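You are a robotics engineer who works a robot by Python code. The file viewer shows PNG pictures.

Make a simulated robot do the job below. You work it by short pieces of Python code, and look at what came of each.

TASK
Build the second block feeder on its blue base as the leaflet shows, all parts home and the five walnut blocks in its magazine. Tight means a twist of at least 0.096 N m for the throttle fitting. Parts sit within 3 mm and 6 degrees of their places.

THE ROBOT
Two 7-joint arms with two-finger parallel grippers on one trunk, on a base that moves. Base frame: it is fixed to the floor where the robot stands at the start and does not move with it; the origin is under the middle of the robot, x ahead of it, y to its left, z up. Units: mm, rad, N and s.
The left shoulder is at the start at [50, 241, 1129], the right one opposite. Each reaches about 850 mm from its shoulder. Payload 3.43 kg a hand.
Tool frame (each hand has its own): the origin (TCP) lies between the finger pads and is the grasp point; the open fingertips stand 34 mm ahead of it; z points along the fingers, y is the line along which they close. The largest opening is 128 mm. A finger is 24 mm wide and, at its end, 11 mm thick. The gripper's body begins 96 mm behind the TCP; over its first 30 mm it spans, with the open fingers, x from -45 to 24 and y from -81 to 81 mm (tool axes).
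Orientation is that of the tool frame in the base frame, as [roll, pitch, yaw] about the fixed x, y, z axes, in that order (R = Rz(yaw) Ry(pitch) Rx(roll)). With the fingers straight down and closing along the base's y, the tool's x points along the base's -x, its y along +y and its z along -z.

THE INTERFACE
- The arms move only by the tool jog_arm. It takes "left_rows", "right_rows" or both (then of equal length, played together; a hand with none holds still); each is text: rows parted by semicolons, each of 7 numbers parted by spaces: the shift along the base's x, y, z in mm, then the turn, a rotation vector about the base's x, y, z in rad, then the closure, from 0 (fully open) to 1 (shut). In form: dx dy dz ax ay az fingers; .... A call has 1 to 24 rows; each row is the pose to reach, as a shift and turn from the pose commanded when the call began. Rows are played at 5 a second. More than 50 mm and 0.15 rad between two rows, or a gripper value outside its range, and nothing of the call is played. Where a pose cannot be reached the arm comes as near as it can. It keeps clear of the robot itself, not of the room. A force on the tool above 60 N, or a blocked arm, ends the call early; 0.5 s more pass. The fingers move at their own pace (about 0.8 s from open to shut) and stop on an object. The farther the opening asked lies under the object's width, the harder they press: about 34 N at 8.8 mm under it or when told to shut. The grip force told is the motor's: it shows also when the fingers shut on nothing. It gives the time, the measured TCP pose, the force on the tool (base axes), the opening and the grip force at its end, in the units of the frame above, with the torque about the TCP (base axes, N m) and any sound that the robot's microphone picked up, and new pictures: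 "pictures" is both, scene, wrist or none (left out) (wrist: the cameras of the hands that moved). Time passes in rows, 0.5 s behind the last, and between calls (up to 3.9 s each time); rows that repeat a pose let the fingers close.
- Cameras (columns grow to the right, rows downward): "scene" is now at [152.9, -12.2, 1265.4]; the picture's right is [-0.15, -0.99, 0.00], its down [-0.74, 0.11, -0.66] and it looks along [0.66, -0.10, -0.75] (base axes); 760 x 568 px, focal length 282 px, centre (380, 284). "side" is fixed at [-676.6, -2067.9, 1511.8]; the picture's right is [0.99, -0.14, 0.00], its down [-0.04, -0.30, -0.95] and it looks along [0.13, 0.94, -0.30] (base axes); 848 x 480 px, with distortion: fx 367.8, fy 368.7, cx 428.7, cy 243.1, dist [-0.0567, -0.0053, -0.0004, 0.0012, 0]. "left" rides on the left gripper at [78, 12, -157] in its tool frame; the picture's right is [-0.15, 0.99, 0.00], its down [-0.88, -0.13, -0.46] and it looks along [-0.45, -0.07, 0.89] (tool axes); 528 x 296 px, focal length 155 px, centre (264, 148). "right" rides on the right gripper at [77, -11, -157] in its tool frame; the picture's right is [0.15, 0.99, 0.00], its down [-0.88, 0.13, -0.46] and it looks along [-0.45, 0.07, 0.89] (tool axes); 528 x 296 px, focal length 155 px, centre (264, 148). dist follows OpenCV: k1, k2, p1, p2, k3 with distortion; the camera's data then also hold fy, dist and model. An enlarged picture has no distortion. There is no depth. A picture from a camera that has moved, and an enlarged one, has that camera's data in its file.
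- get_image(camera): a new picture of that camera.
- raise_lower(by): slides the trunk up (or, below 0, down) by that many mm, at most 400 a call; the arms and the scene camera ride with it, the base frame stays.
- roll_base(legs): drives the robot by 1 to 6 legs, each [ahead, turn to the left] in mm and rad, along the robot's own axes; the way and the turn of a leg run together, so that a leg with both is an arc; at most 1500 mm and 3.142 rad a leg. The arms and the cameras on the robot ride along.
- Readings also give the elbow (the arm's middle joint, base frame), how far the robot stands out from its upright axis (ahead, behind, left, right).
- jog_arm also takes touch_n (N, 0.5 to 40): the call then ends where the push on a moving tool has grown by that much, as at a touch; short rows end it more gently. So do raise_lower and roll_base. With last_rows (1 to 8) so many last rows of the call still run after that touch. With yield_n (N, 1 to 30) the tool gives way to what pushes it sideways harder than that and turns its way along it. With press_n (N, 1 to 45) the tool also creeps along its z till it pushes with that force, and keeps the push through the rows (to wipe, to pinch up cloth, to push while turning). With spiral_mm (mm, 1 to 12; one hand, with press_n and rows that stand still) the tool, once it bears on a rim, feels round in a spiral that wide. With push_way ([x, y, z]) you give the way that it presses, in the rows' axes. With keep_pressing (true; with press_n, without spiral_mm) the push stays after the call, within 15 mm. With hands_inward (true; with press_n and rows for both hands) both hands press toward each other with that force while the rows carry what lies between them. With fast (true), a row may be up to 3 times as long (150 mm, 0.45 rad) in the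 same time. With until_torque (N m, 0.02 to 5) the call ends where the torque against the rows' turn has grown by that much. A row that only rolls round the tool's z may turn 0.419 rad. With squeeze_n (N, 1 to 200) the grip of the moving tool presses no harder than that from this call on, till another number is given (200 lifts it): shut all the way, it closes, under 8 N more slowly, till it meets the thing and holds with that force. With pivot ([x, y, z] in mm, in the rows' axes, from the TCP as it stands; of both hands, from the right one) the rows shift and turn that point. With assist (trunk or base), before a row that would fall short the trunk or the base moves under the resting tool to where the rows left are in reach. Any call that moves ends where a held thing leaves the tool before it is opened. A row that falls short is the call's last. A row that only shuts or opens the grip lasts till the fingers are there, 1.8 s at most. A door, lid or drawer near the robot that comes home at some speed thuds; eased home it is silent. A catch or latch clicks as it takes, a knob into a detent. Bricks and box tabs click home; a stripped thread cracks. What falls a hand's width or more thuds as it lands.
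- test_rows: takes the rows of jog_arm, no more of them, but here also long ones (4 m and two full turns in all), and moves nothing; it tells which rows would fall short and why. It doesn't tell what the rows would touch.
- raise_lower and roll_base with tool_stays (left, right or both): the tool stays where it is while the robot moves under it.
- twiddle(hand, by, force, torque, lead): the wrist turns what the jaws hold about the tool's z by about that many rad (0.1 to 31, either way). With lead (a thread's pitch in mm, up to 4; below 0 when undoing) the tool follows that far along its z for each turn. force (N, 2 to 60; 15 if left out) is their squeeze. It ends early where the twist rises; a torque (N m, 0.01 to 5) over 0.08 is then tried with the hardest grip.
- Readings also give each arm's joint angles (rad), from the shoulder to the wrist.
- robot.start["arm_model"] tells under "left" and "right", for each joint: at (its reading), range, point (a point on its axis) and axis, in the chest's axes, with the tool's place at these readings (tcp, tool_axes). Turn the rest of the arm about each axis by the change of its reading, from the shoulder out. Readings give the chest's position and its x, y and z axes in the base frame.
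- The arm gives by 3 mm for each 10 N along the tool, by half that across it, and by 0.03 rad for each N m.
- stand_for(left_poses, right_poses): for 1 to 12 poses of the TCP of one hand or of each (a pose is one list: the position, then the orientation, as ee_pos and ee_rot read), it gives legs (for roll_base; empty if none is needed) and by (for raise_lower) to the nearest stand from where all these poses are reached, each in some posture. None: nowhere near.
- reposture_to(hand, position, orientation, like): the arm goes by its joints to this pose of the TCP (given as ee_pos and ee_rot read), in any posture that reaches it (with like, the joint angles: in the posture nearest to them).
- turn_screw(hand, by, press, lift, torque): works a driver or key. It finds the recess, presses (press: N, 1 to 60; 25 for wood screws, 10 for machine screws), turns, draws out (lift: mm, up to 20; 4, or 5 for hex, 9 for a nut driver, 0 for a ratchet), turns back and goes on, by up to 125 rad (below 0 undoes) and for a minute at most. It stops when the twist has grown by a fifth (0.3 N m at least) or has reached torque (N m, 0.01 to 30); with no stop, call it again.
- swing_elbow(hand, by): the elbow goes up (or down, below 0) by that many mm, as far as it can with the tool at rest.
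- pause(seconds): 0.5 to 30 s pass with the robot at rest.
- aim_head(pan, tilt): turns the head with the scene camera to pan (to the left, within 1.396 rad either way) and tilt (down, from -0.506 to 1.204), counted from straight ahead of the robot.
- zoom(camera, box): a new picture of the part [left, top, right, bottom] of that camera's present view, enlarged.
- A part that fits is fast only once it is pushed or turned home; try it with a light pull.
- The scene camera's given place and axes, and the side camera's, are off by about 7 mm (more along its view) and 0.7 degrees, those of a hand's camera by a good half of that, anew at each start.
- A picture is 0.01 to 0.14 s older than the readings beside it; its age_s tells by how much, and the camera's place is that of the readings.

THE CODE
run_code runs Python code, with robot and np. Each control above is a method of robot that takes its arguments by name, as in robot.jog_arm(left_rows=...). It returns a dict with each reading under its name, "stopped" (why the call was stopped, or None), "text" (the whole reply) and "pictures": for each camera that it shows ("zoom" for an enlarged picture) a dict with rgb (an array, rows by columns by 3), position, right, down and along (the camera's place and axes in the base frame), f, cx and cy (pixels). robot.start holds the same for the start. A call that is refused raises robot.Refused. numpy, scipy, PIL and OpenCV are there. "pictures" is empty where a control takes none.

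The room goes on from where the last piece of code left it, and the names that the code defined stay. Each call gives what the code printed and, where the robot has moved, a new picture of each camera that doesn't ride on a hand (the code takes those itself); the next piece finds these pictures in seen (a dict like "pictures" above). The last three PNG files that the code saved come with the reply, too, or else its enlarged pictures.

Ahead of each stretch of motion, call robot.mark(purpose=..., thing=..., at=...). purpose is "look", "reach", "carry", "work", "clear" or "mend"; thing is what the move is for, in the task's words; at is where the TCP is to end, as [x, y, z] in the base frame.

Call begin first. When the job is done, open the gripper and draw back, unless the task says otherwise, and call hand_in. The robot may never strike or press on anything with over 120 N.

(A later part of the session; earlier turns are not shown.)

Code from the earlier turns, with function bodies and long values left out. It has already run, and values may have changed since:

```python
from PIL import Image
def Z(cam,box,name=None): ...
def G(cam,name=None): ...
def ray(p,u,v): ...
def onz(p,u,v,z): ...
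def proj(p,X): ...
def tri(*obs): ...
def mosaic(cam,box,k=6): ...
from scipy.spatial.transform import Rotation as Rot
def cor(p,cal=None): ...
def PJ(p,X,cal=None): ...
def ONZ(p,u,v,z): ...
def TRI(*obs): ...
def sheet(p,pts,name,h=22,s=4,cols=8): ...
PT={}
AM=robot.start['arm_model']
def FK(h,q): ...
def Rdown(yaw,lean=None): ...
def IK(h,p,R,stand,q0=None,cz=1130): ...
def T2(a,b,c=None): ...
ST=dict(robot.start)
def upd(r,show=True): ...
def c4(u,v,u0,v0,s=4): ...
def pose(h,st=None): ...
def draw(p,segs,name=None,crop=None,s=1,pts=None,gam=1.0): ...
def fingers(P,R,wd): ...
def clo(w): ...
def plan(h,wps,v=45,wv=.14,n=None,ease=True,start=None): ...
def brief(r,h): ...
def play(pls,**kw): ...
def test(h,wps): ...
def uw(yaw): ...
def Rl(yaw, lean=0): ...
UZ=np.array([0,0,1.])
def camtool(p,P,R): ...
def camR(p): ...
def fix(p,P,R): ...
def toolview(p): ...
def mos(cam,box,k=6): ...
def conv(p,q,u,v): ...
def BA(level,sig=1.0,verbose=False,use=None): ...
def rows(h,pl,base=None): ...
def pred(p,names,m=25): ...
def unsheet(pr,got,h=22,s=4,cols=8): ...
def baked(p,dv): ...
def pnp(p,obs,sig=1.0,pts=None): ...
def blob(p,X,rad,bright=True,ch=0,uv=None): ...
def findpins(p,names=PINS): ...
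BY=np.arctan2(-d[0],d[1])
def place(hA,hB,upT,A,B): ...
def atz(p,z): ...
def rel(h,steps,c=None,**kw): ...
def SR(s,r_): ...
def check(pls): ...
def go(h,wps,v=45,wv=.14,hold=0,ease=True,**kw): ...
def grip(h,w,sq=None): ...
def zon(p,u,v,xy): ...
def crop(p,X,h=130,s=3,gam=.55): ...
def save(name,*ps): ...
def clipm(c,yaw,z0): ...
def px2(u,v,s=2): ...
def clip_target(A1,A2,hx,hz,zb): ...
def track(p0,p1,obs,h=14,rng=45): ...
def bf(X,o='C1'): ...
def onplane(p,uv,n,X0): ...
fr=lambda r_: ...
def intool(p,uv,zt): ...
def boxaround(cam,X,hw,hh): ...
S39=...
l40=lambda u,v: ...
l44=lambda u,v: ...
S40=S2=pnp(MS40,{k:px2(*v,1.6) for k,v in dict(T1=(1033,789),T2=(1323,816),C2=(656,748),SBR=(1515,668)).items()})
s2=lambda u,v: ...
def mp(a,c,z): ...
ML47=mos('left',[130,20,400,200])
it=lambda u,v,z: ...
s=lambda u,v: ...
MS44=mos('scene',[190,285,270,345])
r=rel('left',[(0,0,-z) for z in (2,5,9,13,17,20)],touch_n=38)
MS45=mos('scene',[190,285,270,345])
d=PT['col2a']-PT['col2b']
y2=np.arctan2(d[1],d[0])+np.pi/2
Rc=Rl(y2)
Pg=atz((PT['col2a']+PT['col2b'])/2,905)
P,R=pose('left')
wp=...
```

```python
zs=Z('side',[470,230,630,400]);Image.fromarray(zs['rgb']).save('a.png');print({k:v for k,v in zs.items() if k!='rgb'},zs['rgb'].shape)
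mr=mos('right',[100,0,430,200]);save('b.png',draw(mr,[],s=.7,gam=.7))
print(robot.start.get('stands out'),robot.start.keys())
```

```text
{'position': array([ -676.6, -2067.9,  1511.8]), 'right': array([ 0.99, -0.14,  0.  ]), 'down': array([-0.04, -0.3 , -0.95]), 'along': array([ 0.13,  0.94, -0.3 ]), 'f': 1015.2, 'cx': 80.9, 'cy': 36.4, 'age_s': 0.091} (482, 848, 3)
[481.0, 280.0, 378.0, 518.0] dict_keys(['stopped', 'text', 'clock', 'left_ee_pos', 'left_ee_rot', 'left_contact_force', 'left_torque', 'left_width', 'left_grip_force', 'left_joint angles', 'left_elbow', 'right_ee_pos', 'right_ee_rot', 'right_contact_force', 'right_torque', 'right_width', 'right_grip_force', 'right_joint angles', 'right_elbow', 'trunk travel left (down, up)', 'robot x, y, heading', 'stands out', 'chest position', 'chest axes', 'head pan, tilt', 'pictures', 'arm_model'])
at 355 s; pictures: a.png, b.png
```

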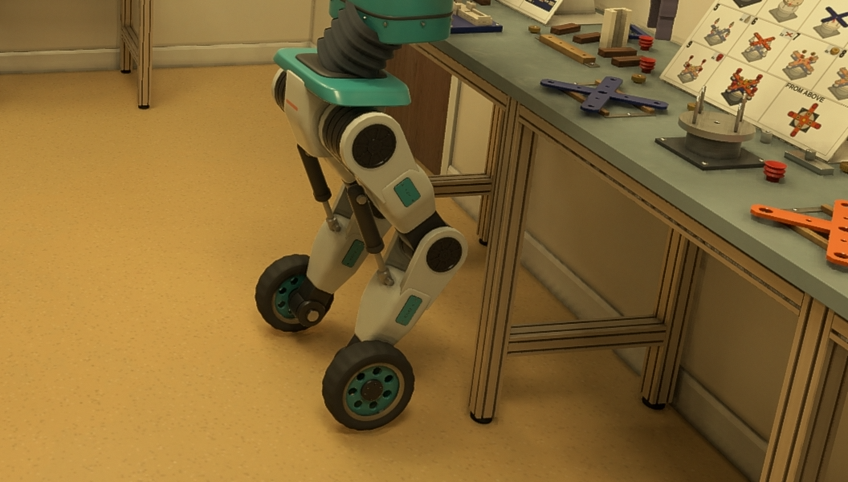

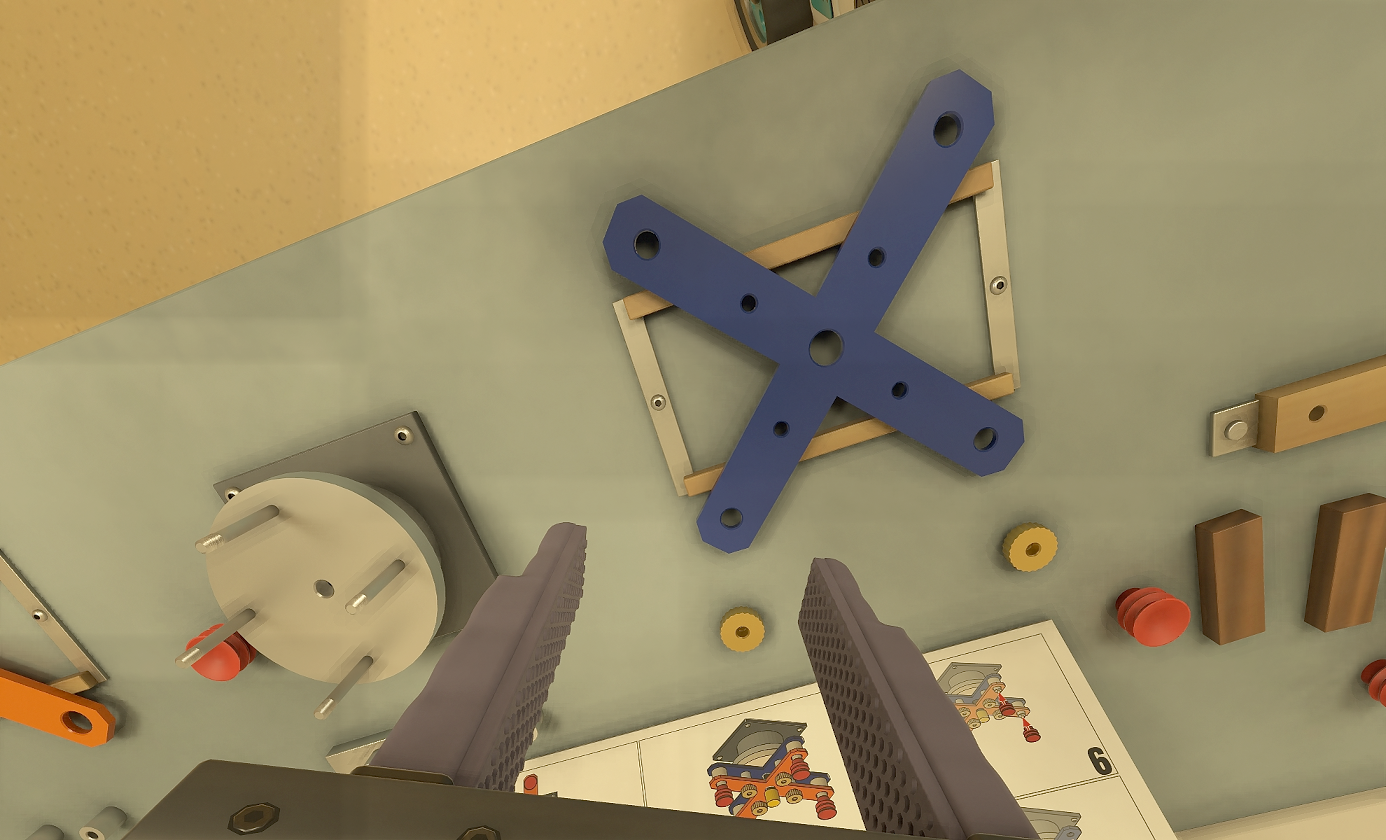

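```python
def rz(p,u,v):
    d=p['along']+p['right']*(u+.5-p['cx'])/p['f']+p['down']*(v+.5-p['cy'])/p['f'];return p['position'],d
def z0(u,v,z):
    o,d=rz(zs,u,v);return o+d*(z-o[2])/d[2]
def y0(u,v,y):
    o,d=rz(zs,u,v);return o+d*(y-o[1])/d[1]
print('leg foot',z0(482,418,0),'corners',z0(469,411,12),z0(492,417,12),z0(495,411,12))
print('right wheel ground',z0(364,428,0),'left wheel ground',z0(290,331,0))
for y in (-290,-270,-250):print('hub',y0(372,390,y),'front',y0(414,385,y),'top',y0(373,352,y),'bot',y0(366,429,y))
for y in (-230,-200):print('knee',y0(444,254,y),y0(467,250,y))
print('leg top',y0(520,120,-250), 'rack check',z0(568,46,835))
# knees from the left hand's pictures
LL=pnp(ML47,dict(col1a=(707,779),col1b=(917,751),rh1=(11,512),rh3=(105,378),rh2=(213,225),SBR=(62,936)))
print([ONZ(LL,u,v,380) for u,v in [(1172,657),(1258,742),(995,785),(1130,680)]])
print([ONZ(LL,u,v,100) for u,v in [(1270,828),(1335,825)]])
```

```text
leg foot [ 495.87 -282.17    0.  ] corners [ 469.8 -269.6   12. ] [ 510.58 -296.32   12.  ] [ 528.16 -277.92   12.  ]
right wheel ground [ 217.83 -276.76    0.  ] left wheel ground [180.62 107.76   0.  ]
hub [ 220.99 -290.    109.15] front [ 317.82 -290.    111.92] top [ 214.49 -290.    206.28] bot [ 216.15 -290.      7.98]
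hub [ 231.09 -270.     93.37] front [ 329.   -270.     96.17] top [ 224.52 -270.    191.59] bot [ 226.19 -270.     -8.93]
hub [ 241.19 -250.     77.59] front [ 340.19 -250.     80.43] top [ 234.54 -250.    176.91] bot [ 236.24 -250.    -25.85]
knee [ 386.06 -230.    396.46] [ 438.79 -230.    402.06]
knee [ 403.4  -200.    378.25] [ 456.99 -200.    383.95]
leg top [ 508.25 -250.    711.76] rack check [ 661.18 -150.58  835.  ]
pnp left dv [ 0.07  0.17 -0.61] [ 1.09 -0.   -2.34] res {'col1a': [0.6, 0.3], 'col1b': [0.1, -0.5], 'rh1': [-0.6, 1.1], 'rh3': [-1.3, -0.4], 'rh2': [0.2, 0.5], 'SBR': [0.9, -1.0]}
[array([ 212.62, -236.65,  380.  ]), array([ 101.92, -247.7 ,  380.  ]), array([216.58, -66.89, 380.  ]), array([ 218.78, -201.96,  380.  ])]
[array([-213.93, -218.87,  100.  ]), array([-263.83, -278.34,  100.  ])]
at 355 s; pictures: none, as the robot has not moved
```

```python
S=S39;s=lambda u,v:(S,*px2(u,v,1.3))
def rect(cs):
    cs=np.array(cs);c=cs.mean(0);e1=(cs[1]-cs[0]+cs[2]-cs[3])/2;e2=(cs[3]-cs[0]+cs[2]-cs[1])/2
    lg,sh=(e1,e2) if np.linalg.norm(e1)>np.linalg.norm(e2) else (e2,e1)
    return dict(c=c,ang=np.arctan2(lg[1],lg[0]),L=np.linalg.norm(lg),W=np.linalg.norm(sh),cs=cs)
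BK={}
for n,cs in dict(b1=[(153,617),(96,410),(185,395),(248,598)],b2=[(436,599),(388,392),(478,382),(532,588)],b3=[(826,634),(829,420),(922,429),(927,641)],b4=[(1100,692),(1052,470),(1146,471),(1199,694)]).items():
    BK[n]=rect([ONZ(*s(*q),835) for q in cs])
BK['b5']=rect([ONZ(S40,*px2(*q,1.6),835) for q in [(494,236),(146,193),(208,103),(549,144)]])
CAP=rect([ONZ(*s(*q),838) for q in [(557,289),(237,211),(303,100),(612,171)]])
for n,b in list(BK.items())+[('cap',CAP)]: print(n,b['c'],round(b['ang'],3),round(b['L'],1),round(b['W'],1))
print('wall foot',ONZ(*s(300,65),819.5),ONZ(*s(900,105),819.5),'cap under',zon(*s(555,311),CAP['cs'][0][:2]))
E=lambda p,R:list(map(float,p))+Rot.from_matrix(R).as_euler('xyz').tolist()
C=PT['C2']
RP=[E(atz((PT['col2a']+PT['col2b'])/2,905),Rl(y2)),E(mp(-34,0,947),Rl(-np.pi/2+BY)),E(mp(0,0,881),Rl(-np.pi/2+BY)),E(mp(0,0,1010),Rl(-np.pi/2+BY)),E(atz(PT['fk'],856),Rl(-np.pi/2)),E(atz(CAP['c'],864),Rl(-.24)),E(mp(0,0,986),Rl(BY))]+[E(atz(BK[n]['c'],856),Rl(BK[n]['ang'])) for n in('b1','b4')]
LP=[E(atz(BK['b5']['c'],856),Rl(np.pi/2)),E(mp(0,0,881),Rl(np.pi/2))]
print(robot.stand_for(right_poses=RP)['text']);print(robot.stand_for(right_poses=RP,left_poses=LP)['text'])
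for hd in (.35,.45,.55,.65):
    print(hd)
    for e in RP:
        q,er=IK('right',e[:3],Rot.from_euler('xyz',e[3:]).as_matrix(),(251,-40,hd),q0=ST['right_joint angles']);print('  ',q,round(er,1))
print(AM['right']['range'])
```

```text
b1 [777.95  47.4  835.  ] 0.345 74.3 24.1
b2 [789.8  -26.17 835.  ] 0.24 74.0 24.4
b3 [ 785.18 -133.37  835.  ] -0.042 74.0 24.5
b4 [ 773.49 -194.39  835.  ] 0.06 74.0 24.1
b5 [715.94 332.71 835.  ] 1.511 74.1 24.3
cap [902.14  -9.95 838.  ] 1.311 95.3 53.5
wall foot [982.29  34.85 819.5 ] [ 979.09 -152.73  819.5 ] cap under [864.01 -49.04 830.1 ]
legs: None
by: None
legs: None
by: None
0.35
   [ 2.09  0.62 -2.27  1.97 -1.57  1.09 -2.98] 106.9
   [ 1.82 -0.06 -1.67  1.45 -1.31  1.49  0.28] 0.0
   [ 1.68 -0.18 -1.74  1.29 -1.42  1.42  0.25] 0.0
   [ 1.93 -0.18 -1.62  1.21 -1.2   1.59  0.18] 0.0
   [ 2.12  1.69 -2.13  0.8  -1.6   1.51 -2.1 ] 0.0
   [ 1.62  0.32 -1.82  0.83 -1.38  1.43 -2.06] 0.0
   [ 1.88 -0.18 -1.64  1.24 -1.24  1.55 -1.37] 0.0
   [ 1.65  0.37 -1.81  1.37 -1.46  1.38 -2.15] 0.0
   [ 1.8   1.08 -1.98  1.85 -1.52  1.34 -2.11] 0.0
0.45
   [ 2.14  0.76 -2.33  2.03 -1.57  1.13 -2.98] 98.9
   [ 1.82  0.07 -1.68  1.56 -1.32  1.48  0.37] 0.0
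   [ 1.68 -0.05 -1.74  1.41 -1.43  1.42  0.33] 0.0
   [ 1.93 -0.05 -1.63  1.34 -1.21  1.58  0.27] 0.0
   [ 2.09  1.85 -1.91  0.8  -1.78  1.59 -2.15] 0.0
   [ 1.65  0.52 -1.84  1.03 -1.39  1.41 -1.96] 0.0
   [ 1.88 -0.04 -1.65  1.36 -1.25  1.55 -1.28] 0.0
   [ 1.67  0.52 -1.83  1.5  -1.47  1.36 -2.08] 0.0
   [ 1.87  1.26 -2.05  1.94 -1.55  1.36 -2.09] 0.0
0.55
   [ 2.24  0.88 -2.44  2.1  -1.57  1.14 -2.98] 92.5
   [ 1.83  0.19 -1.69  1.67 -1.33  1.48  0.44] 0.0
   [ 1.69  0.09 -1.75  1.53 -1.45  1.41  0.42] 0.0
   [ 1.93  0.08 -1.64  1.45 -1.21  1.57  0.36] 0.0
   [ 1.97  1.97 -1.74  0.77 -1.83  1.6  -2.21] 0.0
   [ 1.68  0.71 -1.87  1.2  -1.41  1.39 -1.89] 0.0
   [ 1.89  0.09 -1.66  1.48 -1.25  1.54 -1.2 ] 0.0
   [ 1.69  0.68 -1.86  1.63 -1.48  1.35 -2.02] 0.0
   [ 1.97  1.45 -2.12  2.03 -1.6   1.41 -2.09] 0.0
0.65
   [ 2.35  1.02 -2.55  2.16 -1.58  1.19 -2.98] 87.9
   [ 1.84  0.32 -1.71  1.77 -1.33  1.47  0.52] 0.0
   [ 1.7   0.22 -1.76  1.64 -1.46  1.4   0.5 ] 0.0
   [ 1.94  0.21 -1.65  1.57 -1.21  1.57  0.43] 0.0
   [ 1.84  2.06 -1.65  0.69 -1.78  1.58 -2.28] 0.0
   [ 1.72  0.89 -1.92  1.33 -1.42  1.38 -1.84] 0.0
   [ 1.89  0.22 -1.67  1.59 -1.26  1.54 -1.12] 0.0
   [ 1.73  0.84 -1.9   1.74 -1.5   1.34 -1.97] 0.0
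   [ 2.06  1.66 -2.17  2.1  -1.66  1.5  -2.1 ] 0.0
[[-1.15192, 2.96706], [-0.40143, 2.56563], [-2.56563, 2.56563], [0.03491, 2.51327], [-2.86234, 2.86234], [-2.00713, 2.00713], [-3.00197, 3.00197]]
at 355 s; pictures: scene, side
```

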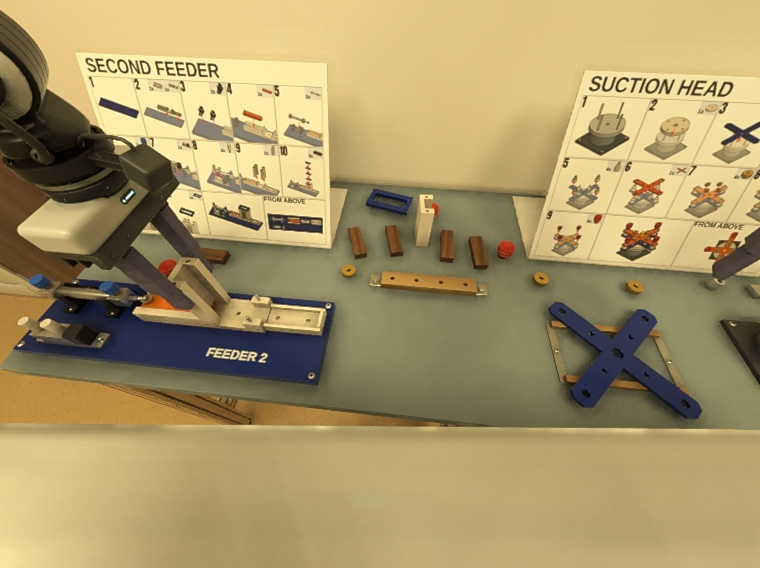

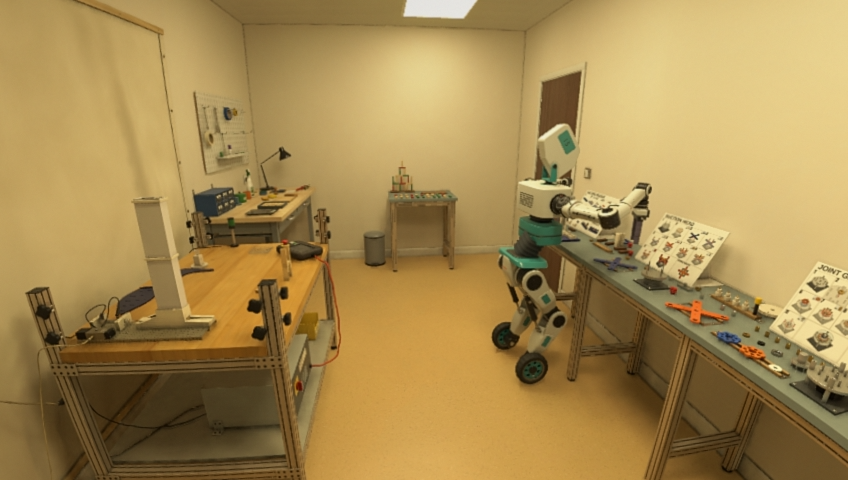

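```python
b=BK['b5'];Rb=Rl(b['ang']);Pg=atz(b['c'],858.5)
P,R=pose('left')
wp=[(atz(P,998),None,clo(68)),(atz(P*.55+Pg*.45,1000),None,clo(56)),(atz(P*.03+Pg*.97,935),Rb,clo(42)),(atz(Pg,890),Rb,clo(42)),(Pg,Rb,clo(42))]
pl=plan('left',wp,35);check({'left':pl})
robot.mark(purpose='clear',thing='first column',at=[590,251,1000])
rel('left',[(0,0,0)],c=clo(68))
P,R=pose('left')
go('left',[(atz(P,1000),None,None)],v=30,ease=False) if False else None
wp=[(atz(P,985),None,clo(68)),(atz(P*.9+Pg*.1,1005),None,clo(68)),(atz(P*.4+Pg*.6,995),None,clo(68)),(atz(P*.02+Pg*.98,935),Rb,clo(42)),(atz(Pg,890),Rb,clo(42)),(Pg,Rb,clo(42))]
robot.mark(purpose='reach',thing='walnut block',at=Pg.tolist())
for p,_,c in plan('left',wp,32): print(p,round(128*(1-c)))
r=go('left',wp,v=32)
ML51=mos('left',[130,20,420,200]);MS46=mos('scene',[140,225,345,345])
save('a.png',draw(ML51,[],gam=.8,s=1));save('b.png',draw(MS46,[],s=1.3,gam=.9))
```

```text
t=355.6 left pos [589.6 251.4 947.7] rot [-3.139, -0.001, -1.585] F [-0.2, -0.1, 0.0] T [0.02, 0.04, 0.0] w 67.3 g 0.0 q [1.543, 1.119, -1.33, 2.183, -1.459, 1.752, -0.595] elbow [414.0, 488.2, 1127.5] chest [250.8, -40.7, 1125.1] stopped: None
   >> left joints allow a turn about the tool's z of: [2.269, -3.491]
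[589.6  251.4  967.21] 68
[593.59 253.97 997.03] 68
[ 614.85  267.65 1004.34] 68
[ 642.51  285.45 1000.49] 68
[667.48 301.53 994.24] 67
[690.12 316.09 977.62] 57
[708.45 327.89 951.43] 48
[714.48 331.77 923.78] 42
[715.93 332.71 892.25] 42
[715.94 332.71 869.24] 42
[715.94 332.71 858.5 ] 42
t=358.1 left pos [716.3 331.7 857.7] rot [-3.141, 0.001, -1.635] F [0.1, 0.2, -0.6] T [0.02, 0.0, 0.01] w 41.6 g 0.1 q [1.363, 0.979, -1.393, 1.595, -1.686, 1.576, -1.112] elbow [446.1, 465.7, 1093.7] chest [251.5, -40.6, 1130.0] stopped: None
   >> left joints allow a turn about the tool's z of: [1.745, -4.014]
   err [ 0.36 -1.01 -0.8 ] [ 0.96 -0.65 -4.39] rows 11
at 358 s; pictures: scene, side, a.png, b.png
```

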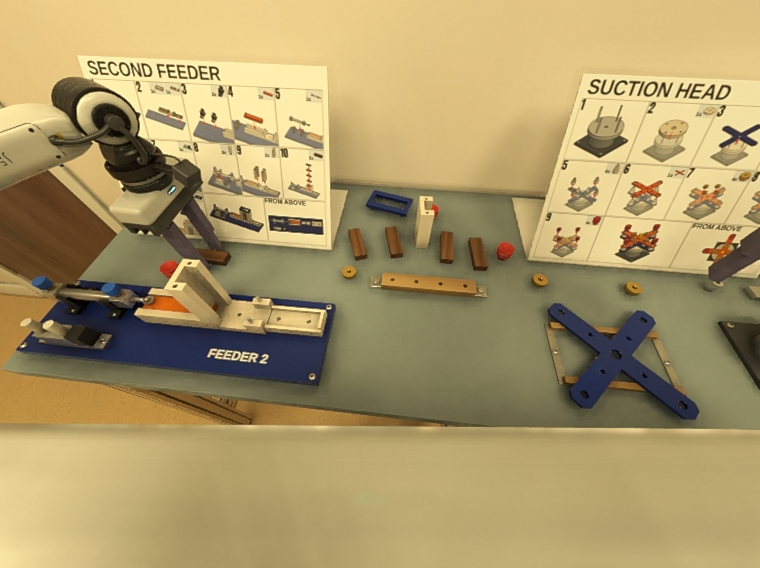

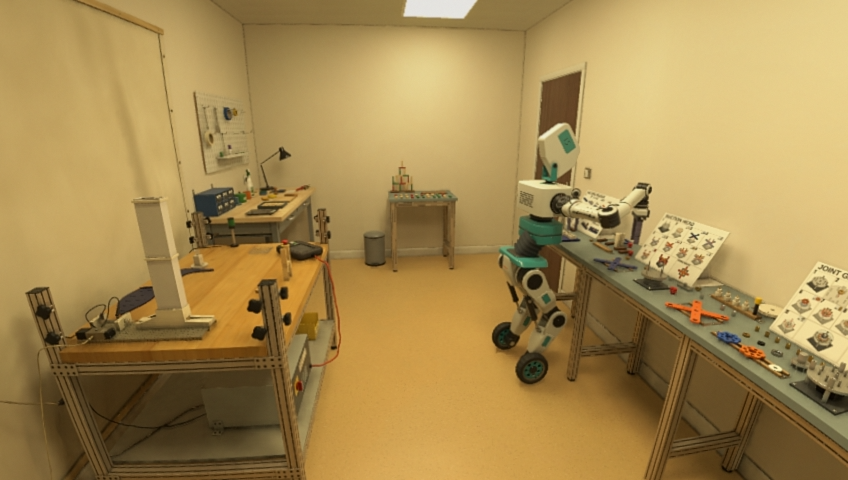

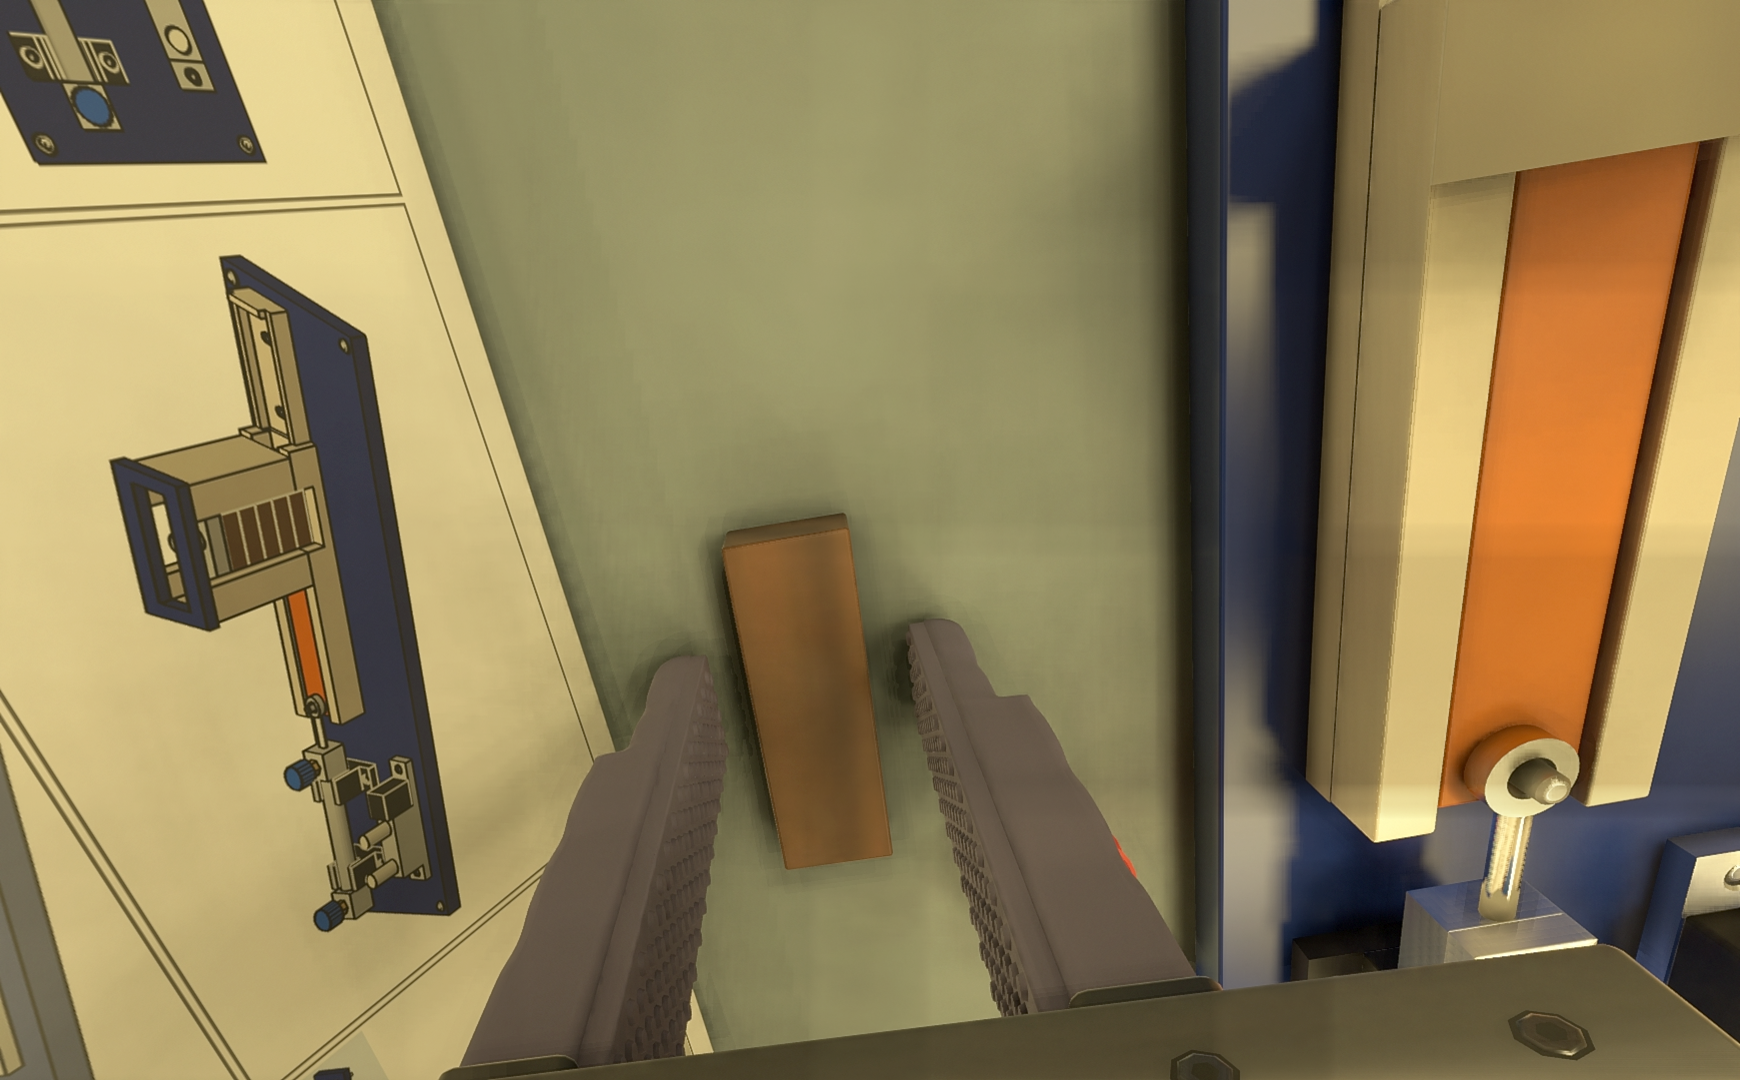

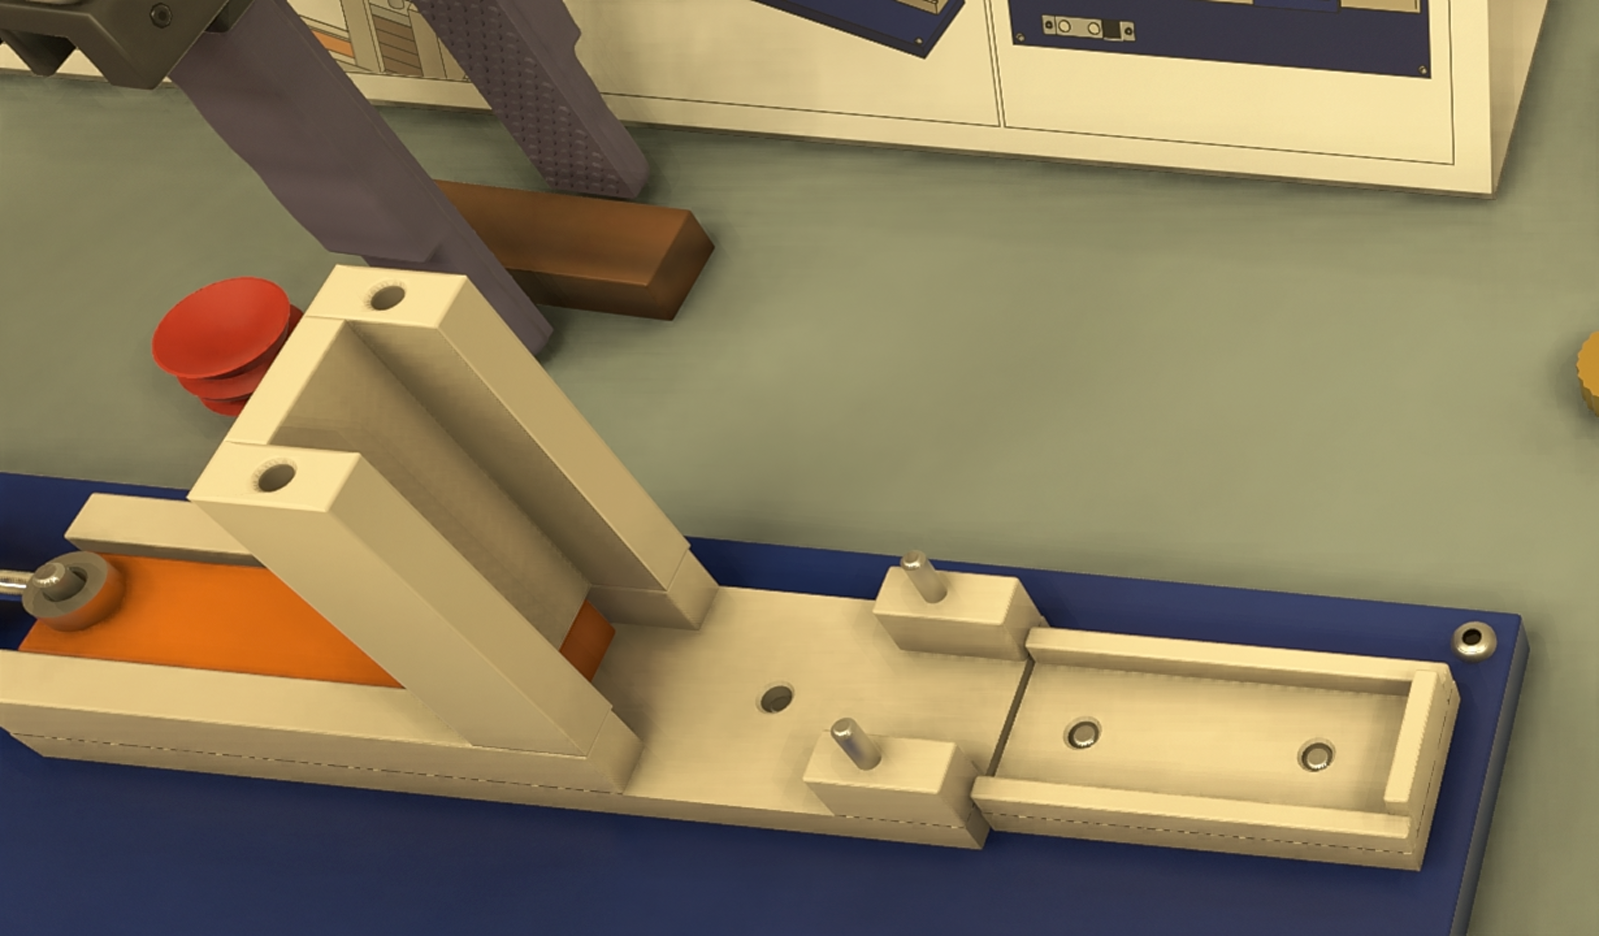

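```python
PT['pp']=np.array([591.64,360.33,870.92])
pts=dict(PT);pts.update({f'c{i}':c for i,c in enumerate(BK['b5']['cs'])})
L=pnp(ML51,dict(c0=(849,528),c1=(891,854),c2=(784,868),c3=(723,547),pp=(1554,790)),pts=pts)
P,R=L['tool'];q=R.T@(BK['b5']['c']-P);print(P,q)
dz=856.5-P[2]
if abs(q[1])>1.2 or abs(dz)>1.6: rel('left',[tuple(R[:,1]*q[1]+R[:,0]*q[0]+[0,0,dz])])
grip('left',6)
ML52=mos('left',[200,70,330,190]);save('a.png',draw(ML52,[],gam=.7,s=1.5))
```

```text
pnp left dv [0.96 0.04 1.38] [ 0.45 -0.04  1.91] res {'c0': [-0.2, -3.5], 'c1': [2.8, -0.6], 'c2': [3.0, 1.8], 'c3': [-1.1, -0.9], 'pp': [-1.8, 3.9]}
[715.88 332.55 856.45] [-0.19 -0.05 21.45]
t=358.8 left pos [716.2 331.8 857.6] rot [-3.141, 0.001, -1.635] F [0.3, -0.7, -0.1] T [0.04, 0.0, 0.02] w 24.0 g 33.9 q [1.361, 0.979, -1.393, 1.595, -1.688, 1.576, -1.112] elbow [446.1, 465.7, 1093.7] chest [251.5, -40.7, 1130.0] stopped: None
   >> left joints allow a turn about the tool's z of: [1.745, -4.014]
at 359 s; pictures: scene, side, a.png
```

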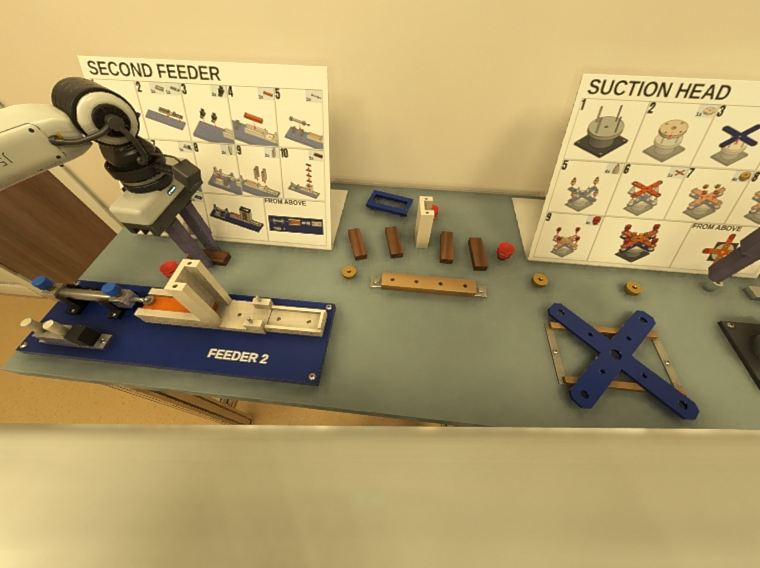

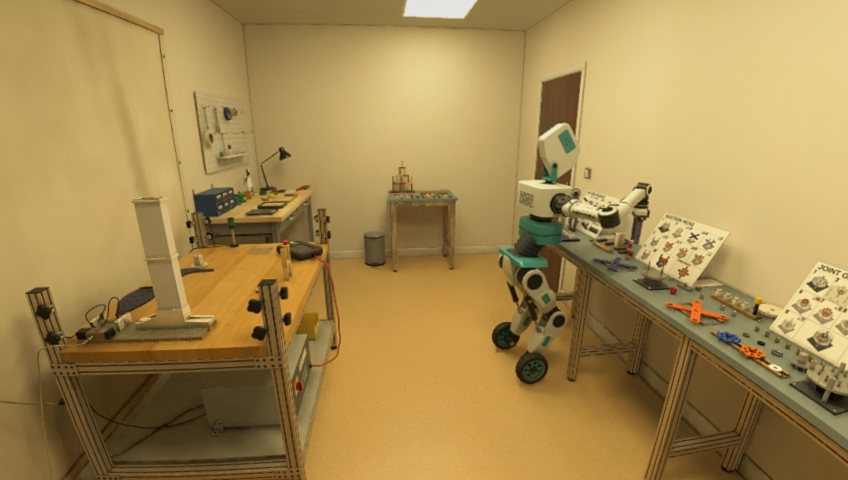

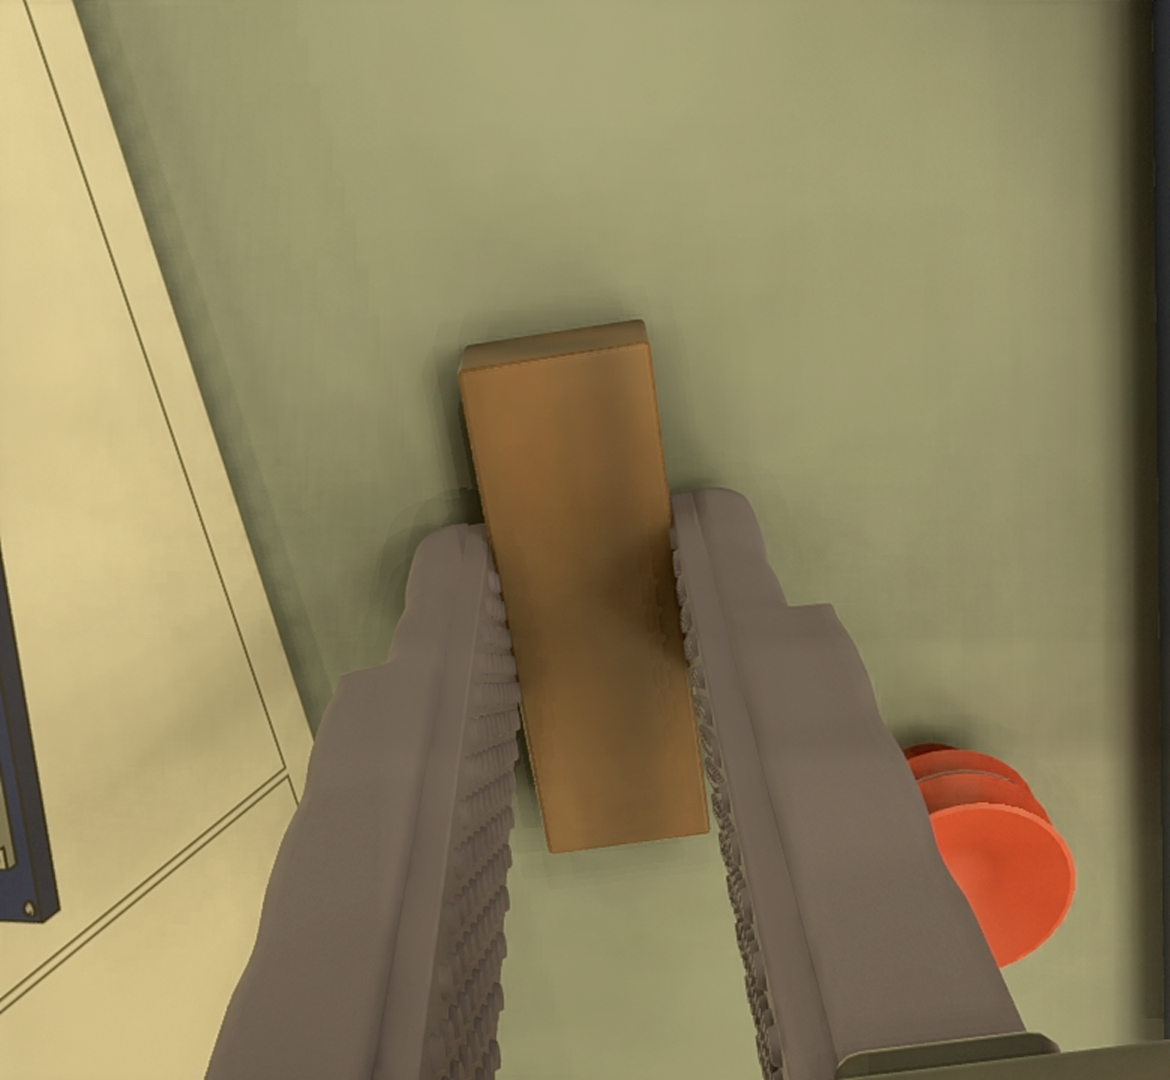

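```python
PL5,RL5=L['tool'];up5=RL5.T@UZ
P,R=pose('left')
robot.mark(purpose='carry',thing='walnut block',at=[550,476,1005])
go('left',[(atz(P,900),None,None),(atz(P+[-12,6,0],1005),None,None)],v=45)
robot.mark(purpose='reach',thing='second column',at=[741,-300,1010])
r=upd(robot.roll_base(legs=[[0,0.37]]))
MS47=mos('scene',[230,190,480,400]);save('a.png',draw(MS47,[],gam=.9,s=1.1))
MS48=mos('scene',[430,170,700,360]);save('b.png',draw(MS48,[],gam=.8,s=1))
MR8=mos('right',[150,20,528,220]);save('c.png',draw(MR8,[],gam=.7,s=.8))
```

```text
t=360.6 left pos [ 703.6  340.5 1006.2] rot [-3.141, 0.001, -1.635] F [0.0, 0.4, -0.5] T [0.0, 0.0, 0.04] w 24.0 g 34.5 q [1.614, 0.986, -1.295, 1.59, -1.539, 1.881, -1.105] elbow [443.1, 463.9, 1146.6] chest [250.2, -39.9, 1134.0] stopped: None
   >> left joints allow a turn about the tool's z of: [1.745, -4.014]
   err [-0.6  2.7  1.2] [0. 0. 0.] rows 5
clock: 362.5
left_ee_pos: [528.0, 480.1, 1004.9]
left_ee_rot: [-3.139, 0.002, -1.254]
left_contact_force: [-0.2, -0.5, 0.3]
left_torque: [0.0, 0.02, -0.02]
left_width: 24.0
left_grip_force: 33.9
left_joint angles: [1.614, 0.986, -1.293, 1.593, -1.541, 1.883, -1.105]
left_elbow: [243.3, 502.4, 1148.1]
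right_ee_pos: [744.4, -294.0, 1009.3]
right_ee_rot: [-3.137, -0.002, 3.047]
right_contact_force: [-0.3, -0.7, 0.0]
right_torque: [0.0, -0.01, 0.02]
right_width: 69.9
right_grip_force: 0.0
right_joint angles: [2.281, 1.581, -1.899, 1.997, -1.414, 1.925, -2.138]
right_elbow: [555.3, -499.0, 1140.6]
trunk travel left (down, up): [-306.0, 95.0]
robot x, y, heading: [248.4, -39.8, 0.465]
stands out: [549.0, 280.0, 556.0, 610.0]
chest position: [250.4, -39.8, 1133.8]
chest axes: [[0.8942, 0.4477, 0.0], [-0.4477, 0.8942, 0.0], [0.0, 0.0, 1.0]]
head pan, tilt: [0.002, 0.977]
at 363 s; pictures: scene, side, a.png, b.png, c.png
```

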